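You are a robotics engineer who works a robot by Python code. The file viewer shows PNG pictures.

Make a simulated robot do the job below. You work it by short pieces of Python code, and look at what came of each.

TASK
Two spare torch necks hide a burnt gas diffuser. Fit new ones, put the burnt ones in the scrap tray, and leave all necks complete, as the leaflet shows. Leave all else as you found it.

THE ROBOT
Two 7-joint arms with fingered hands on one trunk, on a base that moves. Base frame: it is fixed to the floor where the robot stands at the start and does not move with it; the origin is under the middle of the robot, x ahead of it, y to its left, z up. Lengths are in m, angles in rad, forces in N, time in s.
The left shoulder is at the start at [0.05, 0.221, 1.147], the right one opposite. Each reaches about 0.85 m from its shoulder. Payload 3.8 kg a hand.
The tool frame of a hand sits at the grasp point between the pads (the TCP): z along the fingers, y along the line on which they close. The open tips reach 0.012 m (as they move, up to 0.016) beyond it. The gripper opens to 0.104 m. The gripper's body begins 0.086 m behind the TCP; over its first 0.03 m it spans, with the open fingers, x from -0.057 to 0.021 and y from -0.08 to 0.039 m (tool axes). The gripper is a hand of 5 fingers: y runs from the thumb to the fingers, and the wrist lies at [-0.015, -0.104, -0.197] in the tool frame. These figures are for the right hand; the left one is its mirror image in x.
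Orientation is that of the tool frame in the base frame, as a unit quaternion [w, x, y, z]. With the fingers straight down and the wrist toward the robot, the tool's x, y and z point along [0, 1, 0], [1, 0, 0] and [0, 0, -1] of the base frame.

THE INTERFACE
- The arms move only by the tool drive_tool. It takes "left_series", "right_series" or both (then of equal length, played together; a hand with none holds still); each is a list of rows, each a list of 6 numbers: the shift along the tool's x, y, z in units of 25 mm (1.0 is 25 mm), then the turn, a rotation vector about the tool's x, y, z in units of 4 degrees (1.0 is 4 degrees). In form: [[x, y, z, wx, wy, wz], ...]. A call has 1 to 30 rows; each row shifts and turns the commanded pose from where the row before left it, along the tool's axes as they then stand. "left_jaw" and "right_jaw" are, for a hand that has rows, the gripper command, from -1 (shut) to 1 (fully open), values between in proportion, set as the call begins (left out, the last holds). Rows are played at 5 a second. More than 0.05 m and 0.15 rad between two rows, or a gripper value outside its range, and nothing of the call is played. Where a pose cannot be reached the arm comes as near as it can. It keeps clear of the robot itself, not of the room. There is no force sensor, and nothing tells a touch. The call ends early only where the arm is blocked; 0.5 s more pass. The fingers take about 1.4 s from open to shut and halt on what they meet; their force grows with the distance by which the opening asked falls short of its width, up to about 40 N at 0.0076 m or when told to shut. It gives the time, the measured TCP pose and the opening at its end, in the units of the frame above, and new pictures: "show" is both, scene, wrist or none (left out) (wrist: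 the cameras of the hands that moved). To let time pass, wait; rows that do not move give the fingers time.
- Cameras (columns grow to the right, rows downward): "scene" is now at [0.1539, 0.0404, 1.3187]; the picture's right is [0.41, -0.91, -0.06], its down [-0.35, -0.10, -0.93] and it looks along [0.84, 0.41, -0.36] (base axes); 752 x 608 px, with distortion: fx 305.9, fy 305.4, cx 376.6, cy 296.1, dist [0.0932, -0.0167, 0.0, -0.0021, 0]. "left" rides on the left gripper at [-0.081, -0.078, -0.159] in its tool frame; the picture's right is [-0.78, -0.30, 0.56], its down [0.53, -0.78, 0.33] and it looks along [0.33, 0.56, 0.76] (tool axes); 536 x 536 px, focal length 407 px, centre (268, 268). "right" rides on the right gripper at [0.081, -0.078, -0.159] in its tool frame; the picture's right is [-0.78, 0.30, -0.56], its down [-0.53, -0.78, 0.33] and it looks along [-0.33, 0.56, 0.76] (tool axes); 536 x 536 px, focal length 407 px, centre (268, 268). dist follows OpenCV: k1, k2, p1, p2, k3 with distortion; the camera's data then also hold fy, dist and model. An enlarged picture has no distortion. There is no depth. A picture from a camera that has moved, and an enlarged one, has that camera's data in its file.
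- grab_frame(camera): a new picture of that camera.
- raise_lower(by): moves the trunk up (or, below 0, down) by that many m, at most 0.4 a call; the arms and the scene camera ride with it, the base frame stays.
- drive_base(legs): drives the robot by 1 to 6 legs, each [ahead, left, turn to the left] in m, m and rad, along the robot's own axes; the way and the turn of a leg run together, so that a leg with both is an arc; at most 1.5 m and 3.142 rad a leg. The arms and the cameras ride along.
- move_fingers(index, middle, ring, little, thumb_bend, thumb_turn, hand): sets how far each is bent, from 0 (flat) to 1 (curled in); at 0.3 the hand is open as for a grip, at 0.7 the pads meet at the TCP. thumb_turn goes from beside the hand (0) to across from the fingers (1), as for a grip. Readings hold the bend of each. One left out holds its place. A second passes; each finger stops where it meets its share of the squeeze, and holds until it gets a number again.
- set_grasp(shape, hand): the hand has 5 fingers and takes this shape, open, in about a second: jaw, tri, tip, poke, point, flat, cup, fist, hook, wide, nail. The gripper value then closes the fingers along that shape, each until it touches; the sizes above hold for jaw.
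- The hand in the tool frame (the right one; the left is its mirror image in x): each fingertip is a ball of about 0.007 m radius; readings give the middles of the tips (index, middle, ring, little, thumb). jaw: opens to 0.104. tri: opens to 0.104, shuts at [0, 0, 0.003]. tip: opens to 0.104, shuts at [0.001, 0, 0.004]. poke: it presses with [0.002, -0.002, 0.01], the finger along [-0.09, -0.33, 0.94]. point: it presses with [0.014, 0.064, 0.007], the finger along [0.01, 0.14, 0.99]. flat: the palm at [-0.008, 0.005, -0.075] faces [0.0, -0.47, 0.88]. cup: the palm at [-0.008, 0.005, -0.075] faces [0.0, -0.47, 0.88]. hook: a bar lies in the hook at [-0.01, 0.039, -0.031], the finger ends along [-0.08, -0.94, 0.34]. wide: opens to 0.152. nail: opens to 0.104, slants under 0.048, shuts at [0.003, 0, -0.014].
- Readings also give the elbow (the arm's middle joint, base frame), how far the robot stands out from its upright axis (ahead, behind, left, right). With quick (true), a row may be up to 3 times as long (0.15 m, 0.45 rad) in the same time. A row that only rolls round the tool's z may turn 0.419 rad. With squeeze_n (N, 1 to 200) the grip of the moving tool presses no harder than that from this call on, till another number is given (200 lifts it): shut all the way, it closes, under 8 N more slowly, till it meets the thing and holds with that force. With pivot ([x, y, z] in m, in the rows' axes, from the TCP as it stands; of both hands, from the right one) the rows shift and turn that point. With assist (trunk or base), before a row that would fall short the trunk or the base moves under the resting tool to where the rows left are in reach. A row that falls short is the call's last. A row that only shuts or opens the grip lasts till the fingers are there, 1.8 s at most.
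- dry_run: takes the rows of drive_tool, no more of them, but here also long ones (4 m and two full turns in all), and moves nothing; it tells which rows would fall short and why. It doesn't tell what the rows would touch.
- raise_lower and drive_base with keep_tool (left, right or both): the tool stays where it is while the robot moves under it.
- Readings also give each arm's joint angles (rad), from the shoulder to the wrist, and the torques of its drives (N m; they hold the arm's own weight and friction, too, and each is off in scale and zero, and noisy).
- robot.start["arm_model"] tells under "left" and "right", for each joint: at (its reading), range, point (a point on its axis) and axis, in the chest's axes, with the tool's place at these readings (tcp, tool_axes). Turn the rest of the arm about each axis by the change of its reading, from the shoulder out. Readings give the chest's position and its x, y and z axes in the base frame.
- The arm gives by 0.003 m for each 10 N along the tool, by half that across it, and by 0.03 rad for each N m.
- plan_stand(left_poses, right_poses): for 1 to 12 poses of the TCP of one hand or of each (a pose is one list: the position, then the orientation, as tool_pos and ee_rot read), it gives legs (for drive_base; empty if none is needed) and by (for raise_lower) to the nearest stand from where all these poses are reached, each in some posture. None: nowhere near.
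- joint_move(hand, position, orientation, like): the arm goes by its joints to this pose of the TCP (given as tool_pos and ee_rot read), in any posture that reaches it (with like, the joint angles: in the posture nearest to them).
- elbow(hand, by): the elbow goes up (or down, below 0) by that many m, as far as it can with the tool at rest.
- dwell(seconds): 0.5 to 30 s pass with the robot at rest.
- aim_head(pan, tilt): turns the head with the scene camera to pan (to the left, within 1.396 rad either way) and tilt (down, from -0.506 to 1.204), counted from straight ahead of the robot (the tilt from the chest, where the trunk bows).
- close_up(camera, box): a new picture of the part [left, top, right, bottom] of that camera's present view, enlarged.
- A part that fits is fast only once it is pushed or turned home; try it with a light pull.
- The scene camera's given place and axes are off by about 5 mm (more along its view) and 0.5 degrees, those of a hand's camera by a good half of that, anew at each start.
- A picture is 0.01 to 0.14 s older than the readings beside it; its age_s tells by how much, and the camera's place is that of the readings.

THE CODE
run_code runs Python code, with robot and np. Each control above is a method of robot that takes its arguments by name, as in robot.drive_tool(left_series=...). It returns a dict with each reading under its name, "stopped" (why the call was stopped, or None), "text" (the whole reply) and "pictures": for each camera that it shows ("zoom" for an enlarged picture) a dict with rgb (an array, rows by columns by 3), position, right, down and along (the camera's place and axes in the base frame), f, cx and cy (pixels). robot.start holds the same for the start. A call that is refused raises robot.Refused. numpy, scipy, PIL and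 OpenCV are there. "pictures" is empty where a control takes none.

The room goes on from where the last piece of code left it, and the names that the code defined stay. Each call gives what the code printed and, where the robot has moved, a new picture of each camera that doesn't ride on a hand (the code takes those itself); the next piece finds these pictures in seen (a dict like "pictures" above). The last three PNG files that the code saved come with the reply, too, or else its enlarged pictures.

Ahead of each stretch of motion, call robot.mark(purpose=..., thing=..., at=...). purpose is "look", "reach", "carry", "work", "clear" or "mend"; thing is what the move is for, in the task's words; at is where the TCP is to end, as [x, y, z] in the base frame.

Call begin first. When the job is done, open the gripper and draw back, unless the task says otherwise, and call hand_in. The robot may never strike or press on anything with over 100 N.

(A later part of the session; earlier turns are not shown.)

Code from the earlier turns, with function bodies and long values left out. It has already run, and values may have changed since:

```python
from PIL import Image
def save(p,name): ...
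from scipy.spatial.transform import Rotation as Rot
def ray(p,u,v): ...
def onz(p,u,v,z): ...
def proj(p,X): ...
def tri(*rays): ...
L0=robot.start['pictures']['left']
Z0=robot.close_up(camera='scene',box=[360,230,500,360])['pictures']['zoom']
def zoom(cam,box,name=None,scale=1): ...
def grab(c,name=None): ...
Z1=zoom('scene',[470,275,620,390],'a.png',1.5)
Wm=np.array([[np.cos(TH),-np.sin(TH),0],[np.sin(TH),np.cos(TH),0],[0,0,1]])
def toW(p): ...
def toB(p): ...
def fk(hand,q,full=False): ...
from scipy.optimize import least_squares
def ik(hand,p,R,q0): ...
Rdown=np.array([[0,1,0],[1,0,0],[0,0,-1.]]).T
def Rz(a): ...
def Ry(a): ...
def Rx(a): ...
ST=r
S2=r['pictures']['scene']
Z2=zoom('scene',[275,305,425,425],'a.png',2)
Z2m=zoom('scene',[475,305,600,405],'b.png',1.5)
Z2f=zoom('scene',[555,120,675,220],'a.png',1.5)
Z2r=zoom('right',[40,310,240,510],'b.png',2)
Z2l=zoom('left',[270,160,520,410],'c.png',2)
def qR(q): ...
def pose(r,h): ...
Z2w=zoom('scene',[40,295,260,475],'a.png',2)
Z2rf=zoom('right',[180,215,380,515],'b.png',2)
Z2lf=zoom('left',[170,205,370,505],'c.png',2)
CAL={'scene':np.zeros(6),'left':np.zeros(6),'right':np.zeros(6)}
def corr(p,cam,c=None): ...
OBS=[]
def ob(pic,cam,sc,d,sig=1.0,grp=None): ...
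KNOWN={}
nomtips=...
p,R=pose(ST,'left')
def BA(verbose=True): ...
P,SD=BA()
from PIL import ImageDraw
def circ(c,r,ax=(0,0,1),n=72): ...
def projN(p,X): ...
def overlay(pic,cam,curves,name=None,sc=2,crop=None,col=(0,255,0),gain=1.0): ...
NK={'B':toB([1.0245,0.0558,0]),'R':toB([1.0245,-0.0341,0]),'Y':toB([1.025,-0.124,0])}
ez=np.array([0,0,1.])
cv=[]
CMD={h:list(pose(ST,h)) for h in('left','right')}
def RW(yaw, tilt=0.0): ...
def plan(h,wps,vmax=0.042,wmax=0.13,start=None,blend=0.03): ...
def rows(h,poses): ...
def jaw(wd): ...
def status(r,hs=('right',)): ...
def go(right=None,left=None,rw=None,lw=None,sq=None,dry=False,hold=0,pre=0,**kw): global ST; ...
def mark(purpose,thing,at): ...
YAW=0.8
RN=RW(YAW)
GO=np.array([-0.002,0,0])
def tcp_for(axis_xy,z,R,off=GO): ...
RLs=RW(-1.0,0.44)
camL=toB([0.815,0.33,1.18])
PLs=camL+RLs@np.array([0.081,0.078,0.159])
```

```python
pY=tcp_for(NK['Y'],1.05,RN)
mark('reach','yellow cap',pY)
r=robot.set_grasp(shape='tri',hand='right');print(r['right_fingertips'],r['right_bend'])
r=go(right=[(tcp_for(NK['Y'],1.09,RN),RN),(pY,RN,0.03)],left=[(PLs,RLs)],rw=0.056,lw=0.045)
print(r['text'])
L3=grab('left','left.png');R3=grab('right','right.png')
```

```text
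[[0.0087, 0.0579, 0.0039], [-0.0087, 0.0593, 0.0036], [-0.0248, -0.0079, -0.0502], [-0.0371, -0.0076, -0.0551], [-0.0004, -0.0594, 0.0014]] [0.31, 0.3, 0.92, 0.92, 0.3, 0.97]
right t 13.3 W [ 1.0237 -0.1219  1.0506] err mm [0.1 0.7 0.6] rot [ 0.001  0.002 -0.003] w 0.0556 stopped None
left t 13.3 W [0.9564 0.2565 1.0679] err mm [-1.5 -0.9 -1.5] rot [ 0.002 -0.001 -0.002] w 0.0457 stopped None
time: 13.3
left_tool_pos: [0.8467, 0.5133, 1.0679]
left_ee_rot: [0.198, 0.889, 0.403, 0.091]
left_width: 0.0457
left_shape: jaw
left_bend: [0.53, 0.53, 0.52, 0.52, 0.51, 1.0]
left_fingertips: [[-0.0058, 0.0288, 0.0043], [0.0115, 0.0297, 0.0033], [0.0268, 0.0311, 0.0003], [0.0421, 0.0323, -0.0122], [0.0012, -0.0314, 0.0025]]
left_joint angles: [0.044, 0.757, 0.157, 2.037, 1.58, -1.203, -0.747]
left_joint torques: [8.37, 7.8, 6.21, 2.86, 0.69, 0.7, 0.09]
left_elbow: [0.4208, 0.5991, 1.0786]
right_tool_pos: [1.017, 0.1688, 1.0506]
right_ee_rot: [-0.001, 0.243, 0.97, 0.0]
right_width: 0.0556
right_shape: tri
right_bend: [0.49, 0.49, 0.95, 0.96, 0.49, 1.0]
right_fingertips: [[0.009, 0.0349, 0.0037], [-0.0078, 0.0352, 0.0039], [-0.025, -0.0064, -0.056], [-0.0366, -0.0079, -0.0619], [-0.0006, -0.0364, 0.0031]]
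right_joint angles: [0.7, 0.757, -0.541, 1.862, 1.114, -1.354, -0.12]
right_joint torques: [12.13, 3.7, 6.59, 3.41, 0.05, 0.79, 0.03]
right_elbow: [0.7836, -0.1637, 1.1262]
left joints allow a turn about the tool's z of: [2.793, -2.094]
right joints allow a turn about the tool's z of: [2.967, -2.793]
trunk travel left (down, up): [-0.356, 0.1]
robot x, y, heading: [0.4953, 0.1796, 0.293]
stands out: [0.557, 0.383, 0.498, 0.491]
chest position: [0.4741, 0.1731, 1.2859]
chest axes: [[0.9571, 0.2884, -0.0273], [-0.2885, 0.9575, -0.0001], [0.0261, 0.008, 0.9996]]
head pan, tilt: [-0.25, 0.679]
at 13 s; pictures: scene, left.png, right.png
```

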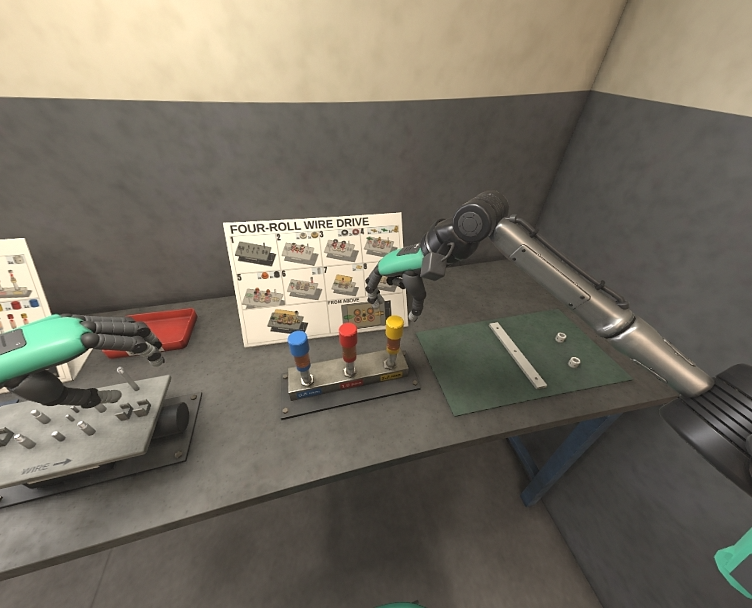

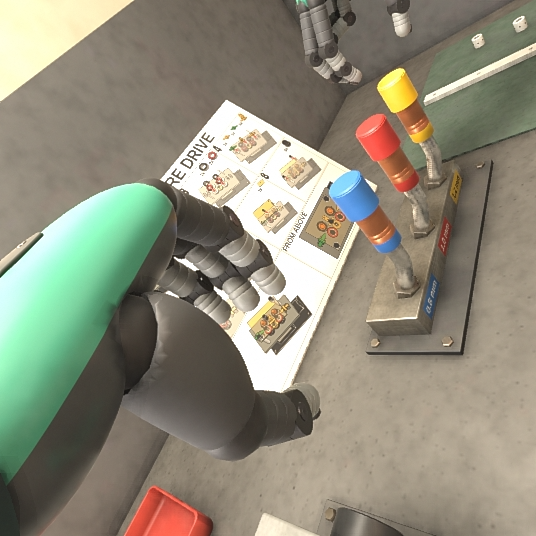

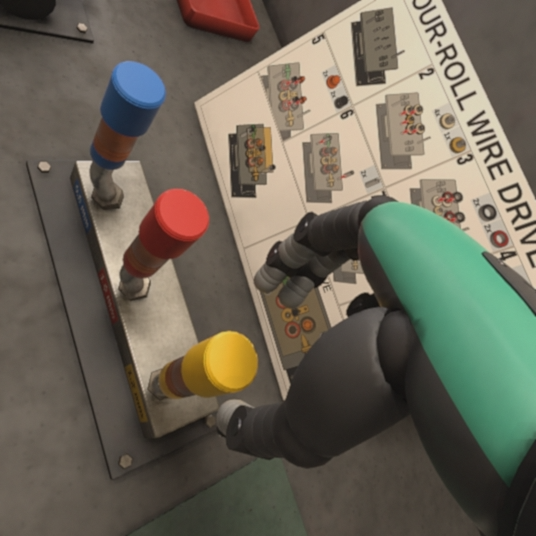

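```python
GO=np.array([0,0,0.])
Z3r1=zoom('right',[10,10,280,280],'a.png',2)
Z3r2=zoom('right',[80,270,300,490],'b.png',2)
Z3l=zoom('left',[230,60,536,366],'c.png',2)
for z,c in((Z3r1,'right'),(Z3r2,'right'),(Z3l,'left')):
    print({n:np.round(proj(corr(z,c),P[n])*2).tolist() for n in('cB','cR','cY','bFL','bFR','bBL','pFL','pFR','wbBR','wpBR','lf')})
```

```text
{'cB': [489.0, 280.0], 'cR': [659.0, 805.0], 'cY': [861.0, 1396.0], 'bFL': [115.0, 620.0], 'bFR': [438.0, 1799.0], 'bBL': [460.0, 617.0], 'pFL': [40.0, 593.0], 'pFR': [381.0, 1874.0], 'wbBR': [269.0, 63.0], 'wpBR': [315.0, 115.0], 'lf': [720.0, 365.0]}
{'cB': [259.0, -923.0], 'cR': [468.0, -280.0], 'cY': [715.0, 447.0], 'bFL': [-200.0, -506.0], 'bFR': [197.0, 940.0], 'bBL': [224.0, -510.0], 'pFL': [-293.0, -539.0], 'pFR': [127.0, 1033.0], 'wbBR': [-11.0, -1190.0], 'wpBR': [45.0, -1126.0], 'lf': [542.0, -819.0]}
{'cB': [411.0, 425.0], 'cR': [501.0, 221.0], 'cY': [570.0, 63.0], 'bFL': [764.0, 981.0], 'bFR': [879.0, 364.0], 'bBL': [511.0, 988.0], 'pFL': [813.0, 1016.0], 'pFR': [922.0, 345.0], 'wbBR': [354.0, 1581.0], 'wpBR': [346.0, 1530.0], 'lf': [169.0, 1232.0]}
at 13 s; pictures: a.png, b.png, c.png
```

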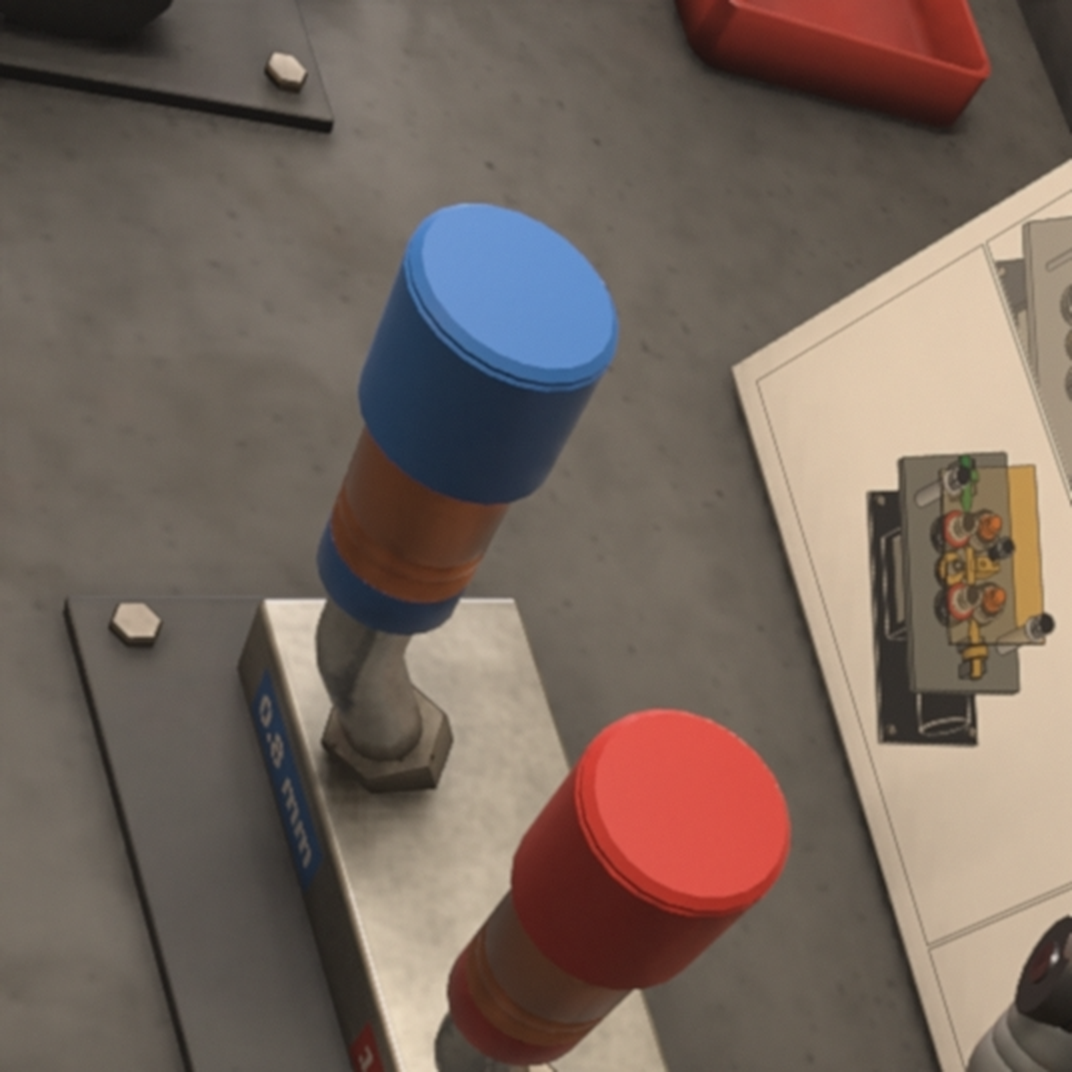

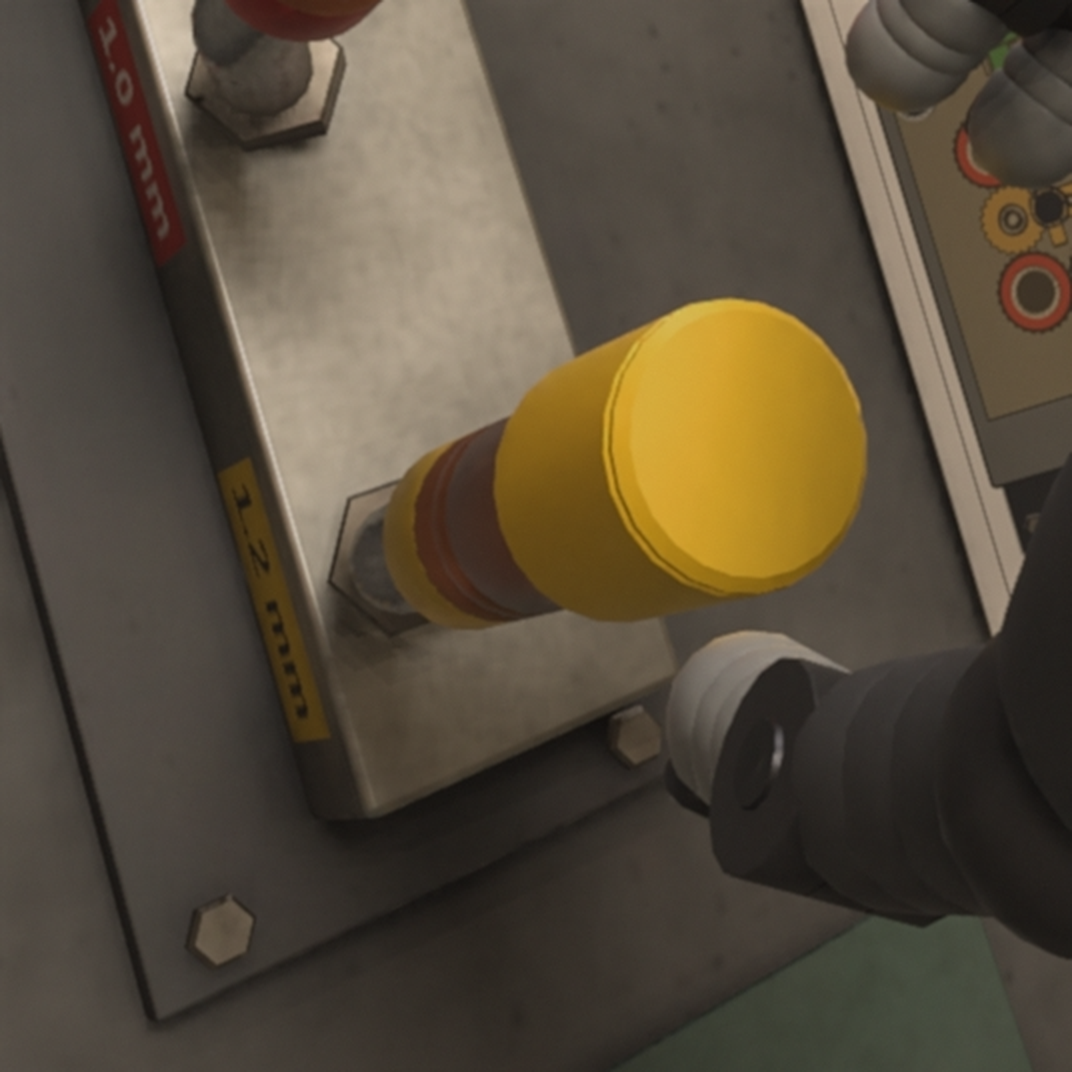

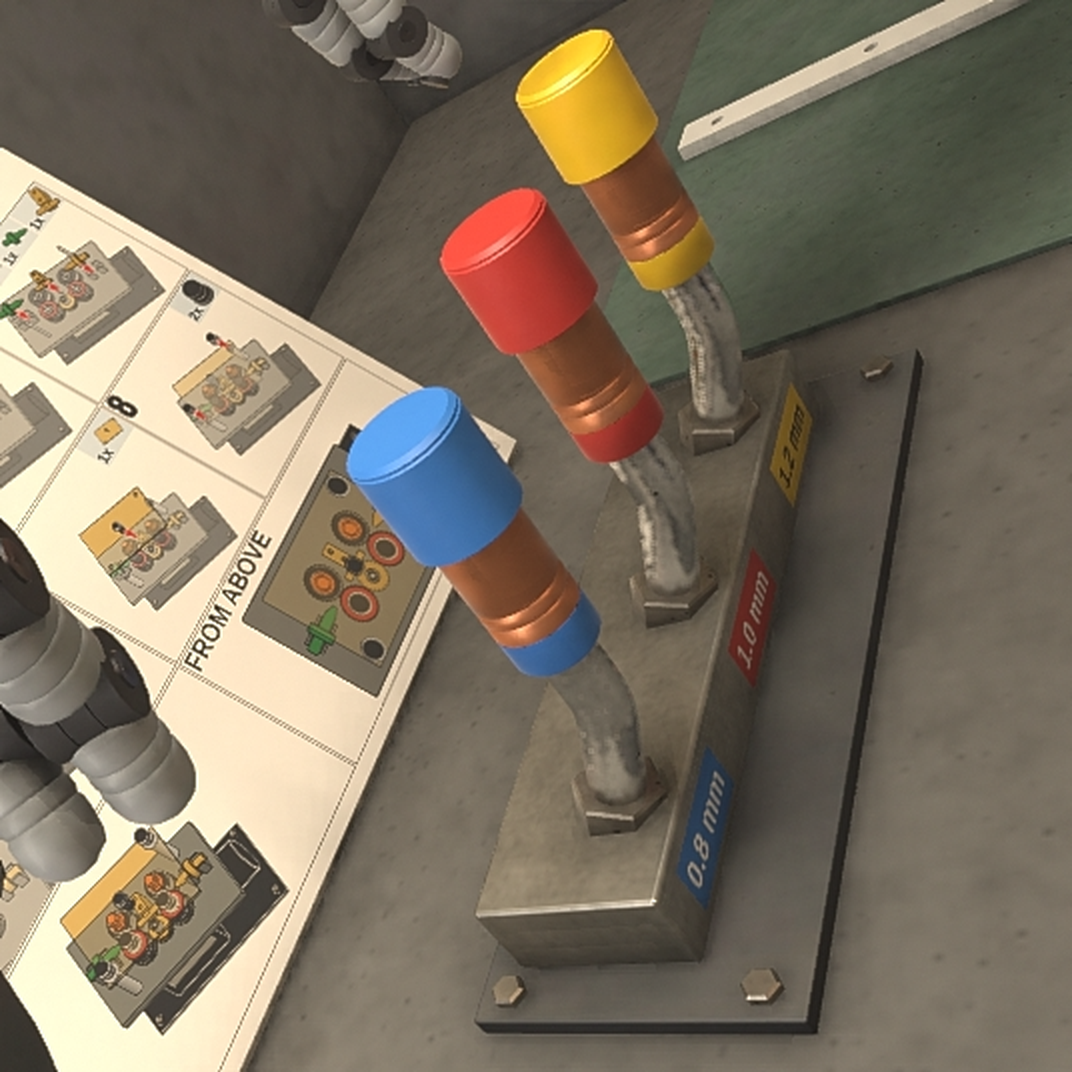

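```python
ob(Z3r1,'right',2,dict(cB=(515,287),cR=(691,804),bFL=(136,622),pFL=(69,599),wbBR=(287,69),wpBR=(333,120),lf=(733,368)),1.0,'r3')
ob(Z3r2,'right',2,dict(cY=(747,441),bFR=(223,931),pFR=(157,1018)),1.0,'r3')
ob(Z3l,'left',2,dict(cB=(403,432),cR=(492,228),cY=(564,66),bFL=(761,983),bBL=(508,989),bFR=(876,366),pFL=(812,1022),pFR=(917,350),h3=(716,120),h2=(870,47)),1.0,'l3')
P,SD=BA()
for n in ('cB','cR','cY','bFL','bFR','pFL','pFR','df','dn','h1','h2','h3','mBR'): print(n,toW(P[n]),SD[n])
for k in 'BRY': NK[k]=P['c'+k]*[1,1,0]
ZT=np.mean([P['c'+k][2] for k in 'BRY'])
cv=[]
for k in NK:
    for z,r_ in [(0,0.015),(-0.033,0.0165),(-0.069,0.0135),(-0.081,0.0135)]: cv.append(circ(NK[k]+(ZT+z)*ez,r_,n=48))
overlay(Z3l,'left',cv,'a.png',2,crop=(300,0,800,720));overlay(Z3r2,'right',cv,'b.png',2,crop=(300,250,900,700))
```

```text
scene [ 0.0066  0.0009 -0.006  -0.0009 -0.0045  0.0112] [0.0018 0.002  0.001  0.0014 0.0012 0.0008]
left [-0.0022  0.0019  0.0023 -0.0034  0.0035  0.0048] [0.0021 0.0021 0.0016 0.0008 0.001  0.0013]
right [ 0.003  -0.0028  0.0039 -0.0003 -0.0003 -0.0038] [0.0021 0.0021 0.0018 0.0008 0.0009 0.0009]
g0 [ 0.0001  0.0003 -0.0024  0.0004  0.001  -0.0006]
g1 [-0.0001  0.     -0.0004  0.0003 -0.0008 -0.0001]
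l3 [ 0.0004  0.0003 -0.001  -0.     -0.     -0.    ]
r3 [-0.0005  0.0012  0.0002 -0.0003 -0.0001 -0.0001]
rms 0.3658681631610657 []
cB [1.0261 0.0564 1.0149] [0.0008 0.0008 0.0009]
cR [ 1.0266 -0.0337  1.0147] [0.0008 0.0007 0.0009]
cY [ 1.0269 -0.1239  1.0143] [0.0008 0.0007 0.0009]
bFL [1.0046 0.1063 0.8321] [0.0008 0.0008 0.0012]
bFR [ 1.005  -0.1735  0.8319] [0.0009 0.0008 0.0013]
pFL [0.9922 0.1159 0.8268] [0.0008 0.0008 0.0012]
pFR [ 0.9925 -0.1827  0.8272] [0.0009 0.0008 0.0013]
df [ 1.0527 -0.5783  0.8418] [0.0018 0.0016 0.0023]
dn [ 0.9781 -0.5546  0.8418] [0.0015 0.0015 0.0021]
h1 [ 0.9567 -0.4426  0.8328] [0.0012 0.0011 0.0019]
h2 [ 1.0365 -0.4423  0.8332] [0.0013 0.0011 0.0016]
h3 [ 1.1162 -0.4422  0.8331] [0.0015 0.0011 0.0017]
mBR [ 1.1552 -0.6555  0.825 ] [0.003  0.0023 0.0031]
at 13 s; pictures: a.png, b.png
```

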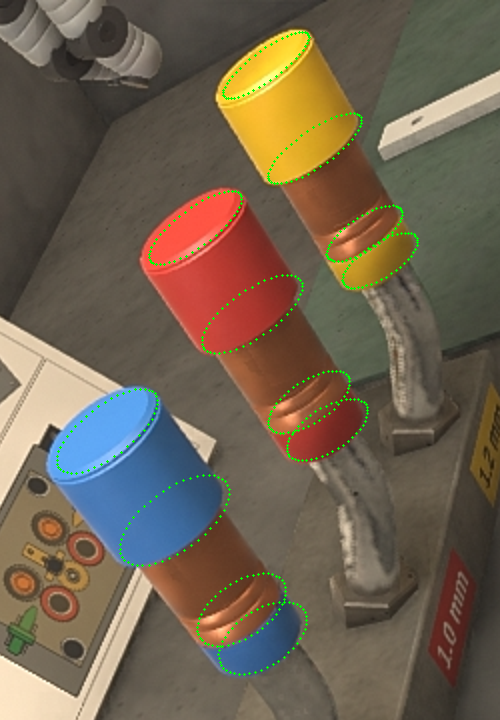

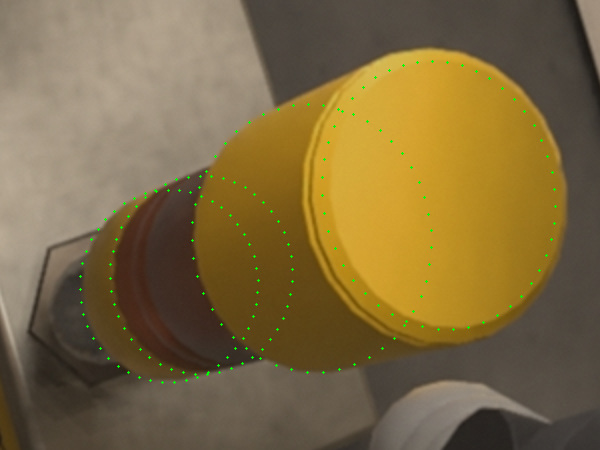

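```python
def grip(h='right',wd=0.0,sq=None,n=1):
    global ST
    a={h+'_series':[[0]*6]*n,h+'_jaw':jaw(wd)}
    if sq: a['squeeze_n']=sq
    r=robot.drive_tool(**a);ST=r;status(r,[h]);print(' tips',r[h+'_fingertips'][0],r[h+'_fingertips'][1],r[h+'_fingertips'][4]);return r
def at(xy,z): return np.array([xy[0],xy[1],z])
def views(X,half=0.04,name='v.png',cams=('right','left','scene'),curves=None,size=536,gain={'right':1.3}):
    """enlarged pictures around the point X from each camera, side by side"""
    out={};ims=[]
    for c in cams:
        p=corr(grab(c),c);u,v=proj(p,X);d=(np.array(X)-p['position'])@p['along'];hp=max(p['f']*half/d,20)
        H,Wd=p['rgb'].shape[:2];hp=min(hp,H/2-1)
        u=np.clip(u,hp,Wd-hp);v=np.clip(v,hp,H-hp)
        z=zoom(c,[u-hp,v-hp,u+hp,v+hp]);out[c]=z
        sc=size/z['rgb'].shape[0];z['sc']=sc
        im=overlay(z,c,curves or [],None,sc,gain=gain.get(c,1.0));ims.append(np.asarray(im)[:size-1])
    Image.fromarray(np.hstack(ims)).save(name);print('offsets',np.cumsum([0]+[i.shape[1] for i in ims])[:-1]);return out
p=at(NK['Y'],1.004);mark('reach','yellow cap',p)
go(right=[(p,RN,0.02)])
grip(sq=20)
V=views(p,0.045)
```

```text
right t 14.7 W [ 1.0249 -0.1231  1.0041] err mm [-2.   0.8  0.1] rot [ 0.003  0.001 -0.003] w 0.0556 stopped None
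right t 16.8 W [ 1.025  -0.123   1.0043] err mm [-1.9  0.8  0.3] rot [ 0.003  0.001 -0.003] w 0.0246 stopped None
 tips [0.0095, 0.0187, 0.0036] [-0.0087, 0.0191, 0.0036] [0.0002, -0.0213, 0.0025]
offsets [   0  536 1072]
at 17 s; pictures: scene, v.png
```

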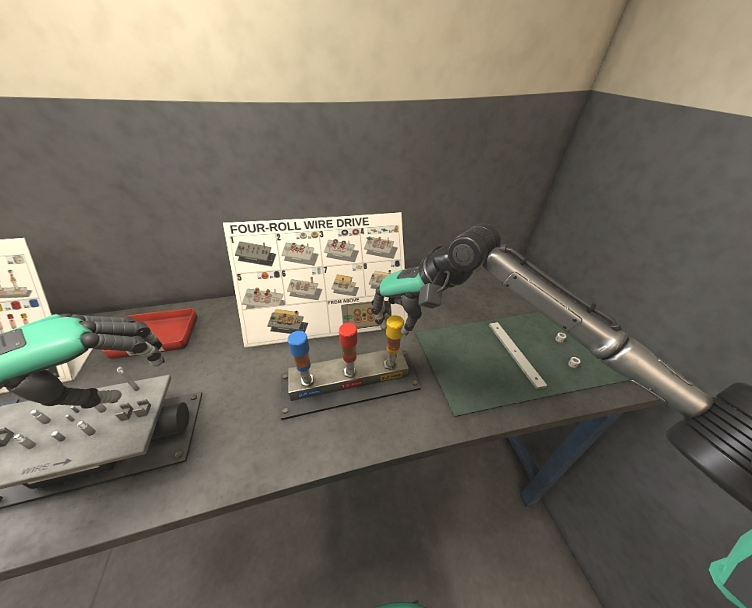

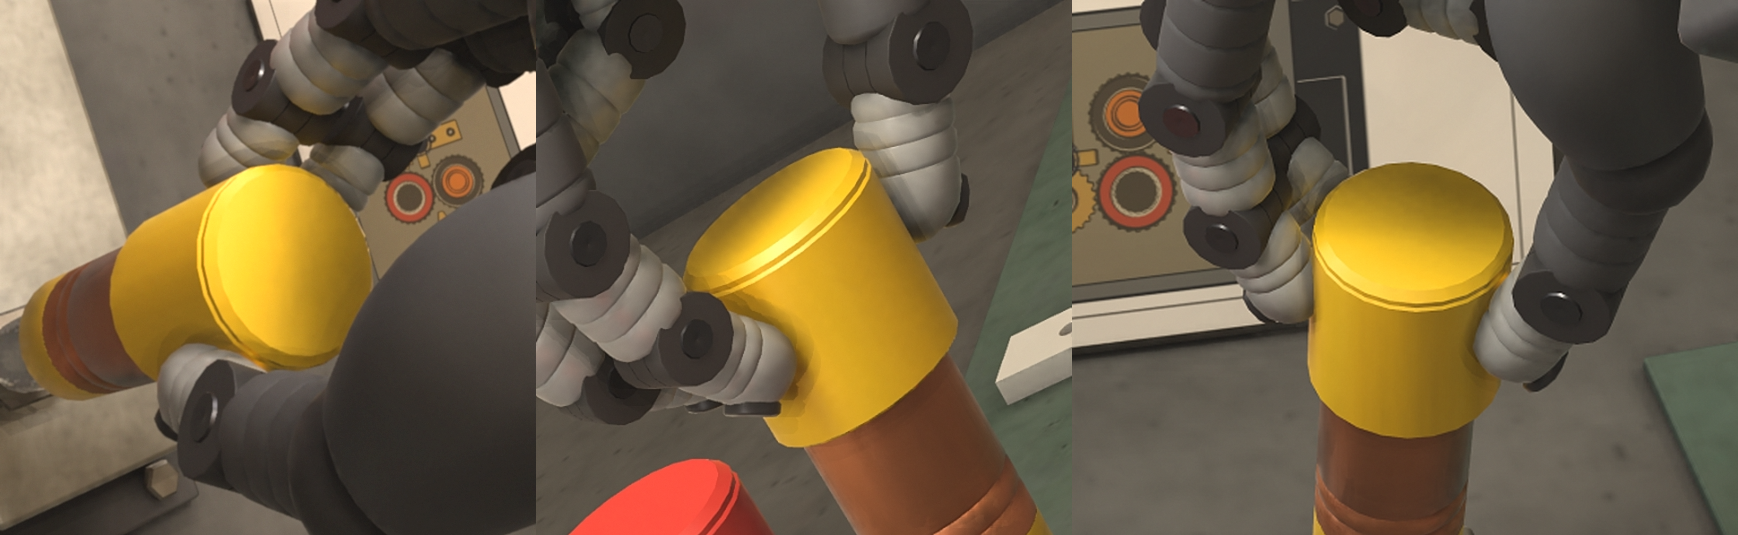

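```python
def show(V,curves,name='v.png',size=536,gain={'right':1.3}):
    ims=[np.asarray(overlay(z,c,curves,None,size/z['rgb'].shape[0],gain=gain.get(c,1.0)))[:size-1] for c,z in V.items()]
    Image.fromarray(np.hstack(ims)).save(name)
def campose(p): return np.array(p['position']),np.array([p['right'],p['down'],p['along']]).T
pc,Mc=campose(V['right']);pt,Rt=pose(ST,'right')
print('cam in tool',Rt.T@(pc-pt),Rt.T@Mc)
pc,Mc=campose(R3);print(R3['position'],V['left']['position'],L3['position'],V['scene']['position'],S2['position'])
print(ST['left_tool_pos'],ST['right_joint angles'],ST['chest position'])
cv=[circ(at(NK['Y'],ZT+z),r_,n=48) for z,r_ in [(0,0.015),(-0.033,0.0165),(-0.069,0.0135),(-0.081,0.0135)]]
show(V,cv)
```

```text
cam in tool [ 0.0802 -0.0783 -0.1588] [[-0.7775 -0.5333 -0.3334]
 [ 0.2964 -0.7782  0.5536]
 [-0.5547  0.3317  0.7632]]
[0.9102 0.139  1.2111] [0.6881 0.5437 1.1801] [0.688  0.5436 1.18  ] [0.5946 0.1873 1.4274] [0.5949 0.1872 1.4257]
[0.8467, 0.5134, 1.0679] [0.618, 0.759, -0.56, 1.824, 1.077, -1.253, -0.171] [0.4742, 0.1732, 1.2859]
at 17 s; pictures: v.png
```

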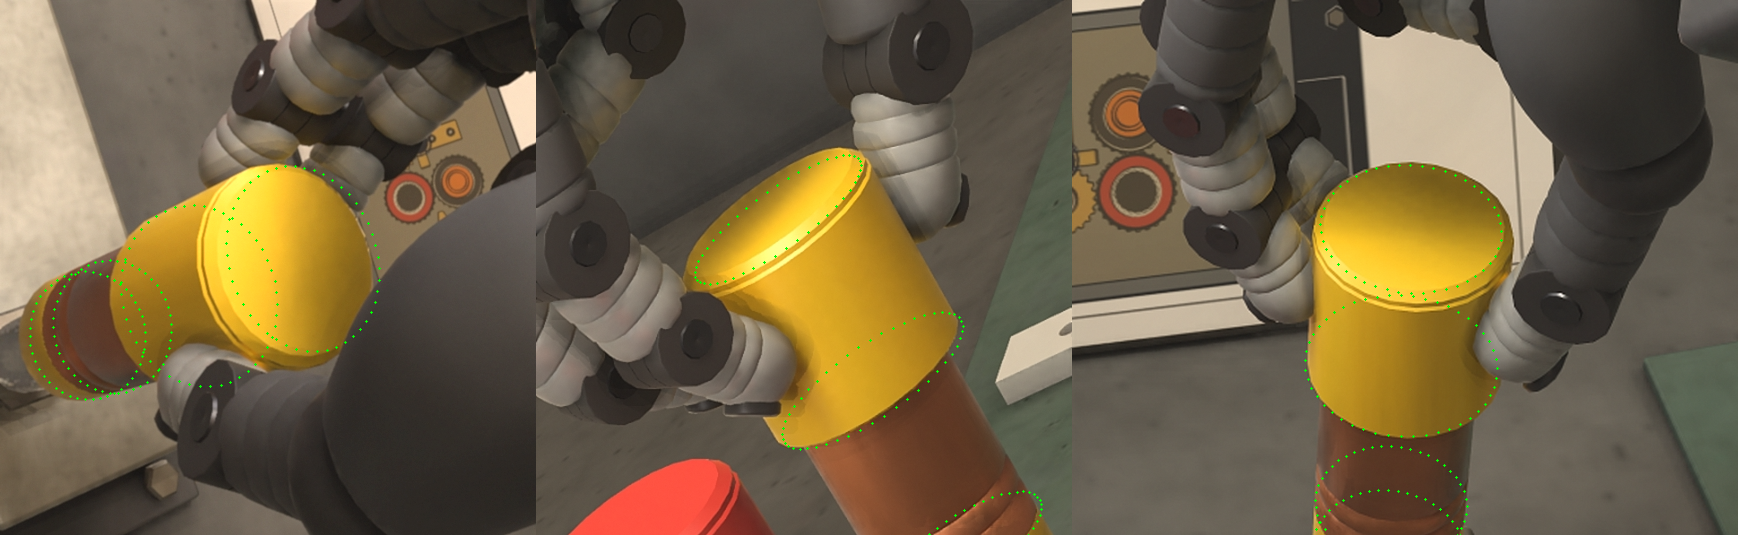

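```python
GR={}  # grip records
GR['capY']=dict(z=1.004,V=V)
p=at(NK['Y'],1.05);mark('work','yellow cap',p)
go(right=[(at(NK['Y'],1.014),RN,0.004),(p,RN,0.012)])
V=views(at(NK['Y'],1.015),0.06)
print(ST['right_fingertips'])
```

```text
right t 18.5 W [ 1.025  -0.125   1.0501] err mm [-2.  -1.1  0.1] rot [ 0.003  0.001 -0.003] w 0.0239 stopped None
offsets [   0  536 1072]
[[0.0095, 0.0187, 0.0036], [-0.0091, 0.0199, 0.004], [-0.0253, -0.0037, -0.0662], [-0.0364, -0.0061, -0.0705], [0.0007, -0.0205, 0.0029]]
at 19 s; pictures: scene, v.png
```

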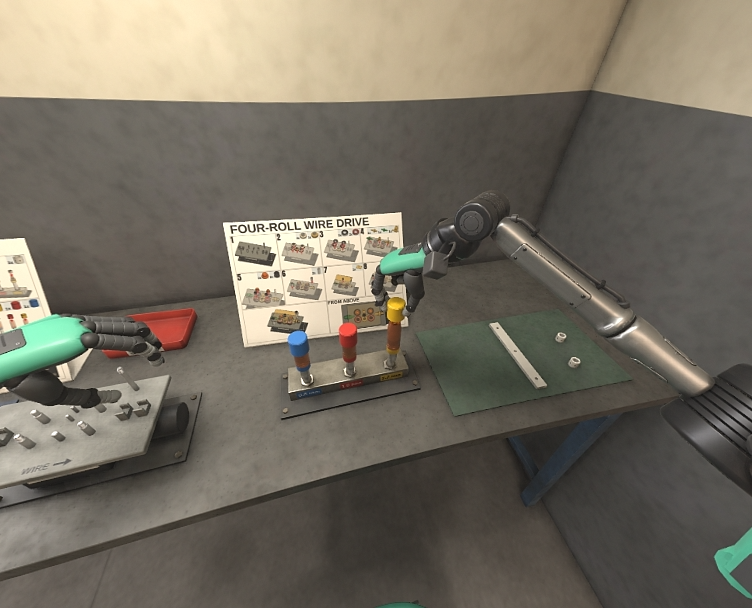

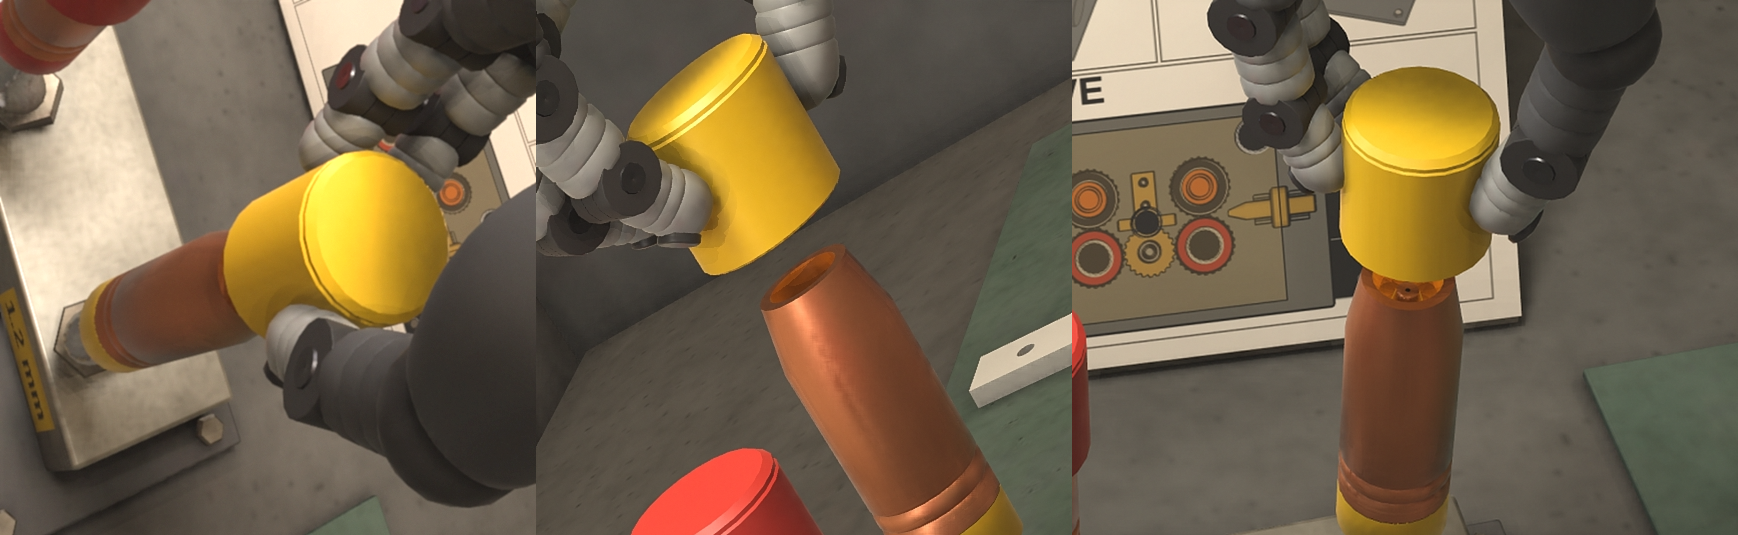

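```python
ZM=0.825
SP={'cap':toB([1.10,-0.29,0]),'noz':toB([1.0,-0.28,0]),'grd':toB([0.965,-0.37,0])}
zc=ZM+(1.004-(ZT-0.033))
p=at(SP['cap'],zc);mark('carry','yellow cap',p)
mid=0.45*NK['Y']+0.55*SP['cap']
go(right=[(at(mid,1.045),RN,0.035),(at(SP['cap'],0.95),RN),(at(SP['cap'],zc+0.02),RN,0.035),(p,RN,0.007)])
V=views(at(SP['cap'],ZM+0.015),0.05,curves=[circ(at(SP['cap'],ZM),0.0165,n=48),circ(at(SP['cap'],ZM+0.033),0.015,n=48)])
print(zc,ST['right_fingertips'],ST['right_joint torques'])
```

```text
right t 21.4 W [ 1.099  -0.2918  0.8477] err mm [-1.  -1.8  0.3] rot [-0.005 -0.001 -0.003] w 0.0239 stopped None
offsets [   0  536 1072]
0.847367245061048 [[0.0078, 0.0191, 0.0046], [-0.0104, 0.0187, 0.0029], [-0.0253, -0.0037, -0.0662], [-0.0364, -0.0061, -0.0705], [0.0007, -0.0205, 0.0029]] [14.25, 5.86, 4.81, 4.81, 0.55, 0.39, 0.02]
at 21 s; pictures: scene, v.png
```

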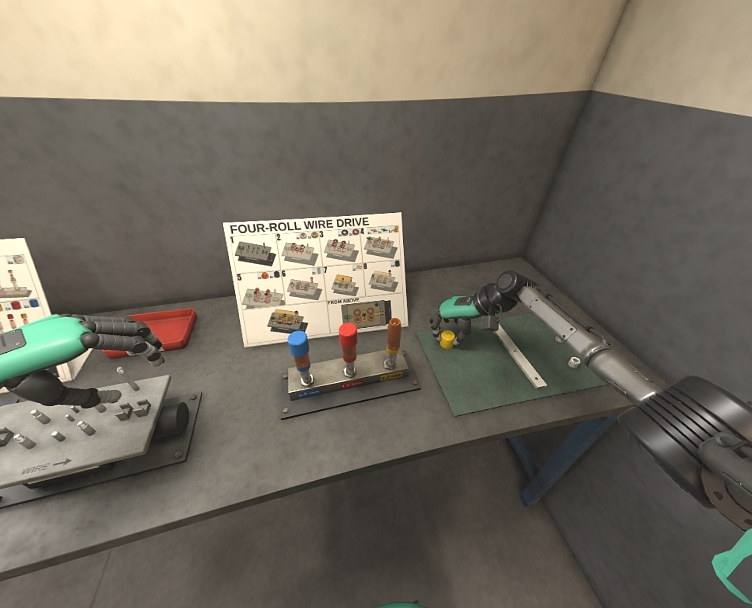

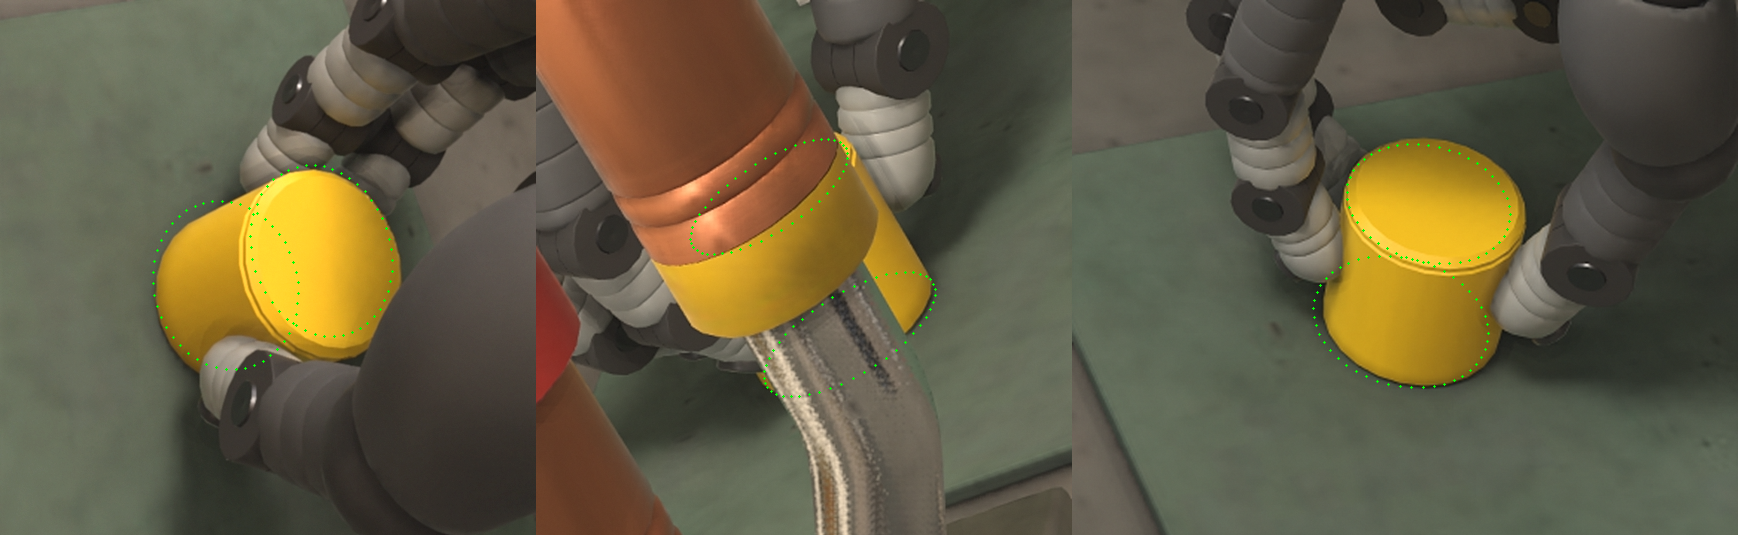

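```python
mark('clear','yellow cap',CMD['right'][0])
Vb=V
grip(wd=0.05)
V=views(at(SP['cap'],ZM+0.015),0.05,curves=[circ(at(SP['cap'],ZM),0.0165,n=48),circ(at(SP['cap'],ZM+0.033),0.015,n=48)])
```

```text
right t 23.1 W [ 1.0991 -0.2917  0.8478] err mm [-0.9 -1.7  0.4] rot [-0.005 -0.001 -0.003] w 0.0497 stopped None
 tips [0.0079, 0.0313, 0.0038] [-0.0091, 0.032, 0.0041] [0.0006, -0.0339, 0.0035]
offsets [   0  536 1072]
at 23 s; pictures: scene, v.png
```

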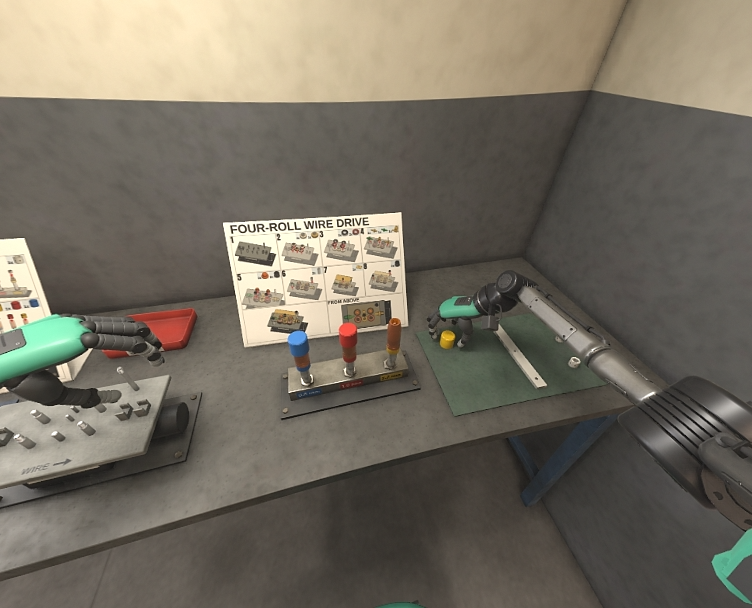

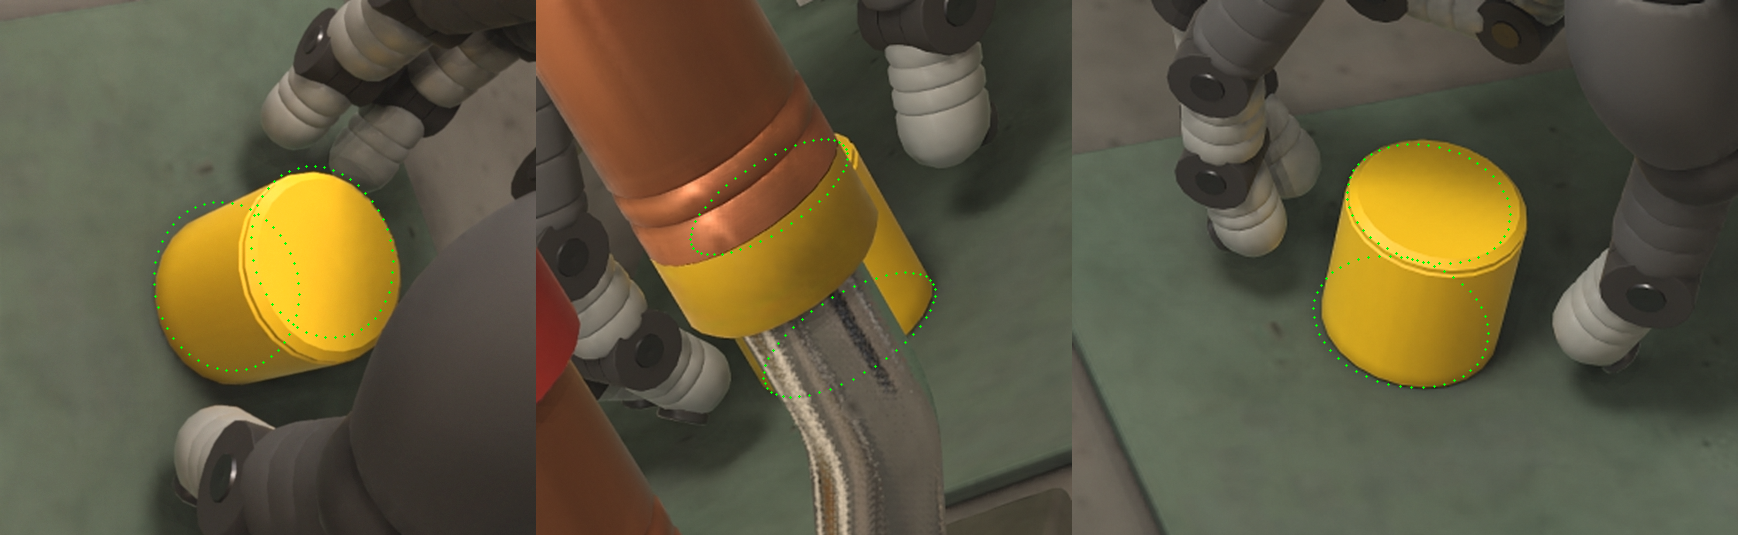

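```python
ZM=0.8246
GR['capY']['mat']=V
V=views(at(NK['Y'],0.975),0.05,cams=('left','scene'),size=750,curves=[circ(at(NK['Y'],z),r_,n=48) for z,r_ in [(1.011,0.0105),(0.992,0.0135),(0.9457,0.0135),(0.9337,0.0135)]])
```

```text
offsets [  0 750]
at 23 s; pictures: v.png
```

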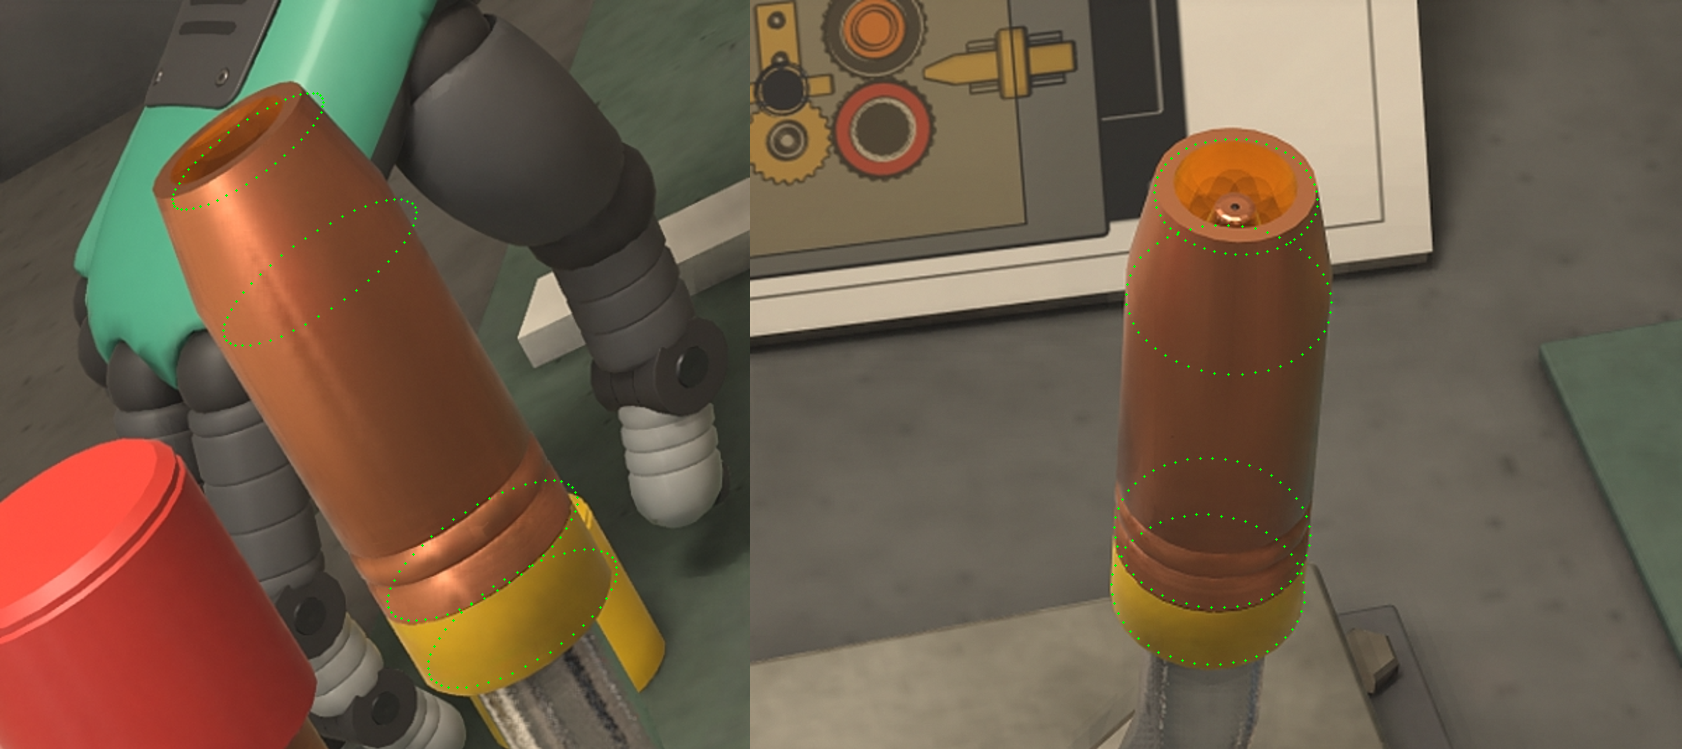

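```python
ZN=0.989
p=at(NK['Y'],ZN);mark('reach','nozzle of the yellow neck',p)
mid=0.3*NK['Y']+0.7*SP['cap']
go(right=[(at(SP['cap'],0.90),RN,0.03),(at(mid,1.02),RN),(at(NK['Y'],1.06),RN),(at(NK['Y'],1.025),RN,0.025),(p,RN,0.018)])
grip(sq=25)
V=views(at(NK['Y'],0.98),0.05)
GR['nozY']=dict(z=ZN,V=V)
```

```text
right t 26.2 W [ 1.0268 -0.1252  0.9878] err mm [-0.2 -1.3 -1.2] rot [-0.005 -0.001 -0.003] w 0.0502 stopped None
right t 28.3 W [ 1.0273 -0.1251  0.9877] err mm [ 0.4 -1.3 -1.3] rot [-0.005 -0.001 -0.003] w 0.0178 stopped None
 tips [0.0106, 0.0172, 0.0041] [-0.0069, 0.0145, 0.0041] [0.0007, -0.0171, 0.0018]
offsets [   0  536 1072]
at 28 s; pictures: scene, v.png
```

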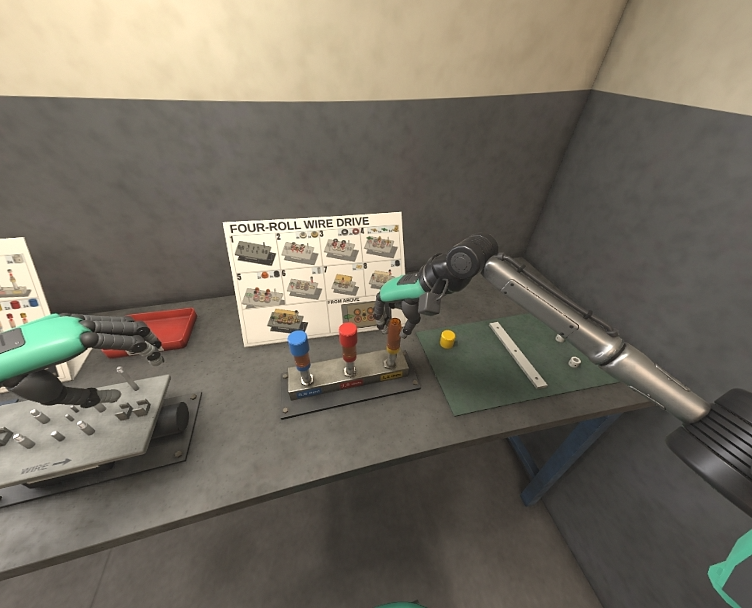

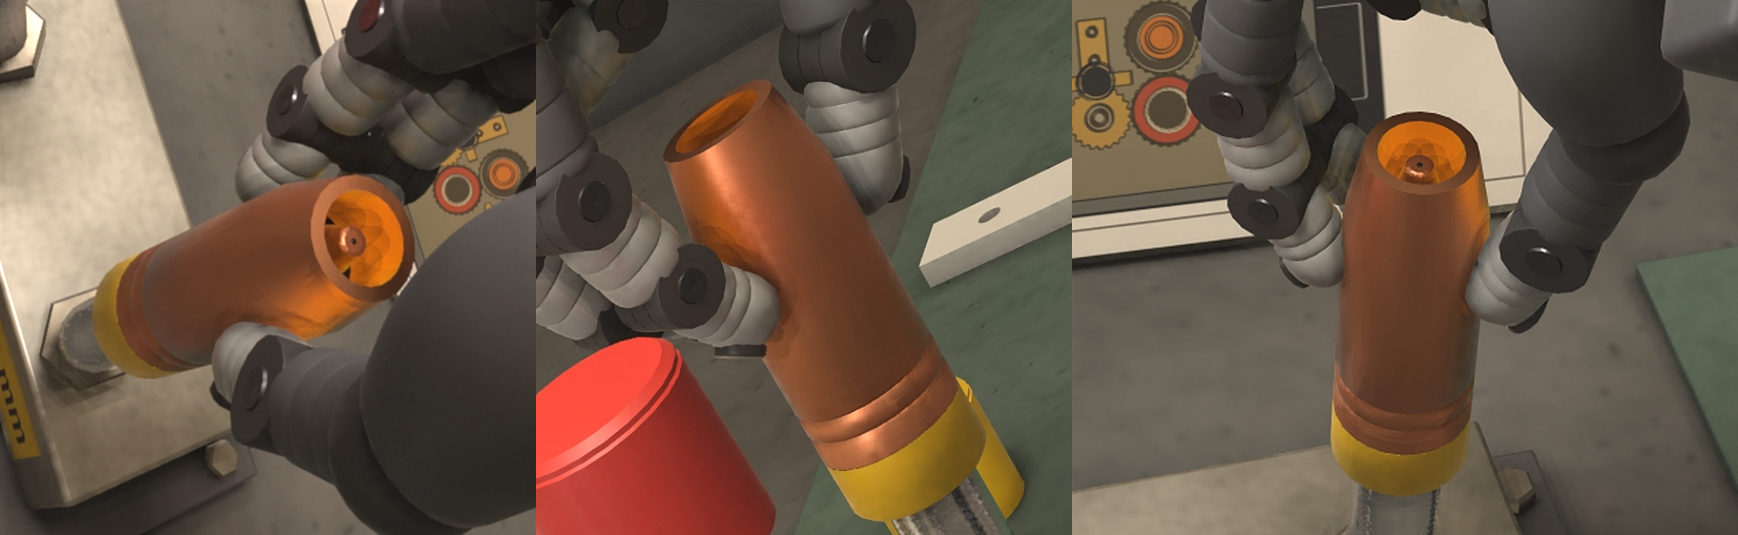

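```python
p=at(NK['Y'],ZN+0.038);mark('work','nozzle of the yellow neck',p)
go(right=[(at(NK['Y'],ZN+0.01),RN,0.004),(p,RN,0.009)])
V=views(at(NK['Y'],0.98),0.05)
print(ST['right_fingertips'])
```

```text
right t 30.1 W [ 1.0265 -0.1254  1.0262] err mm [-0.4 -1.6 -0.8] rot [-0.005 -0.001 -0.003] w 0.0162 stopped None
offsets [   0  536 1072]
[[0.0092, 0.0163, 0.0038], [-0.0069, 0.0145, 0.0041], [-0.0252, -0.0039, -0.0665], [-0.0367, -0.0062, -0.0704], [0.0012, -0.0175, 0.0032]]
at 30 s; pictures: scene, v.png
```

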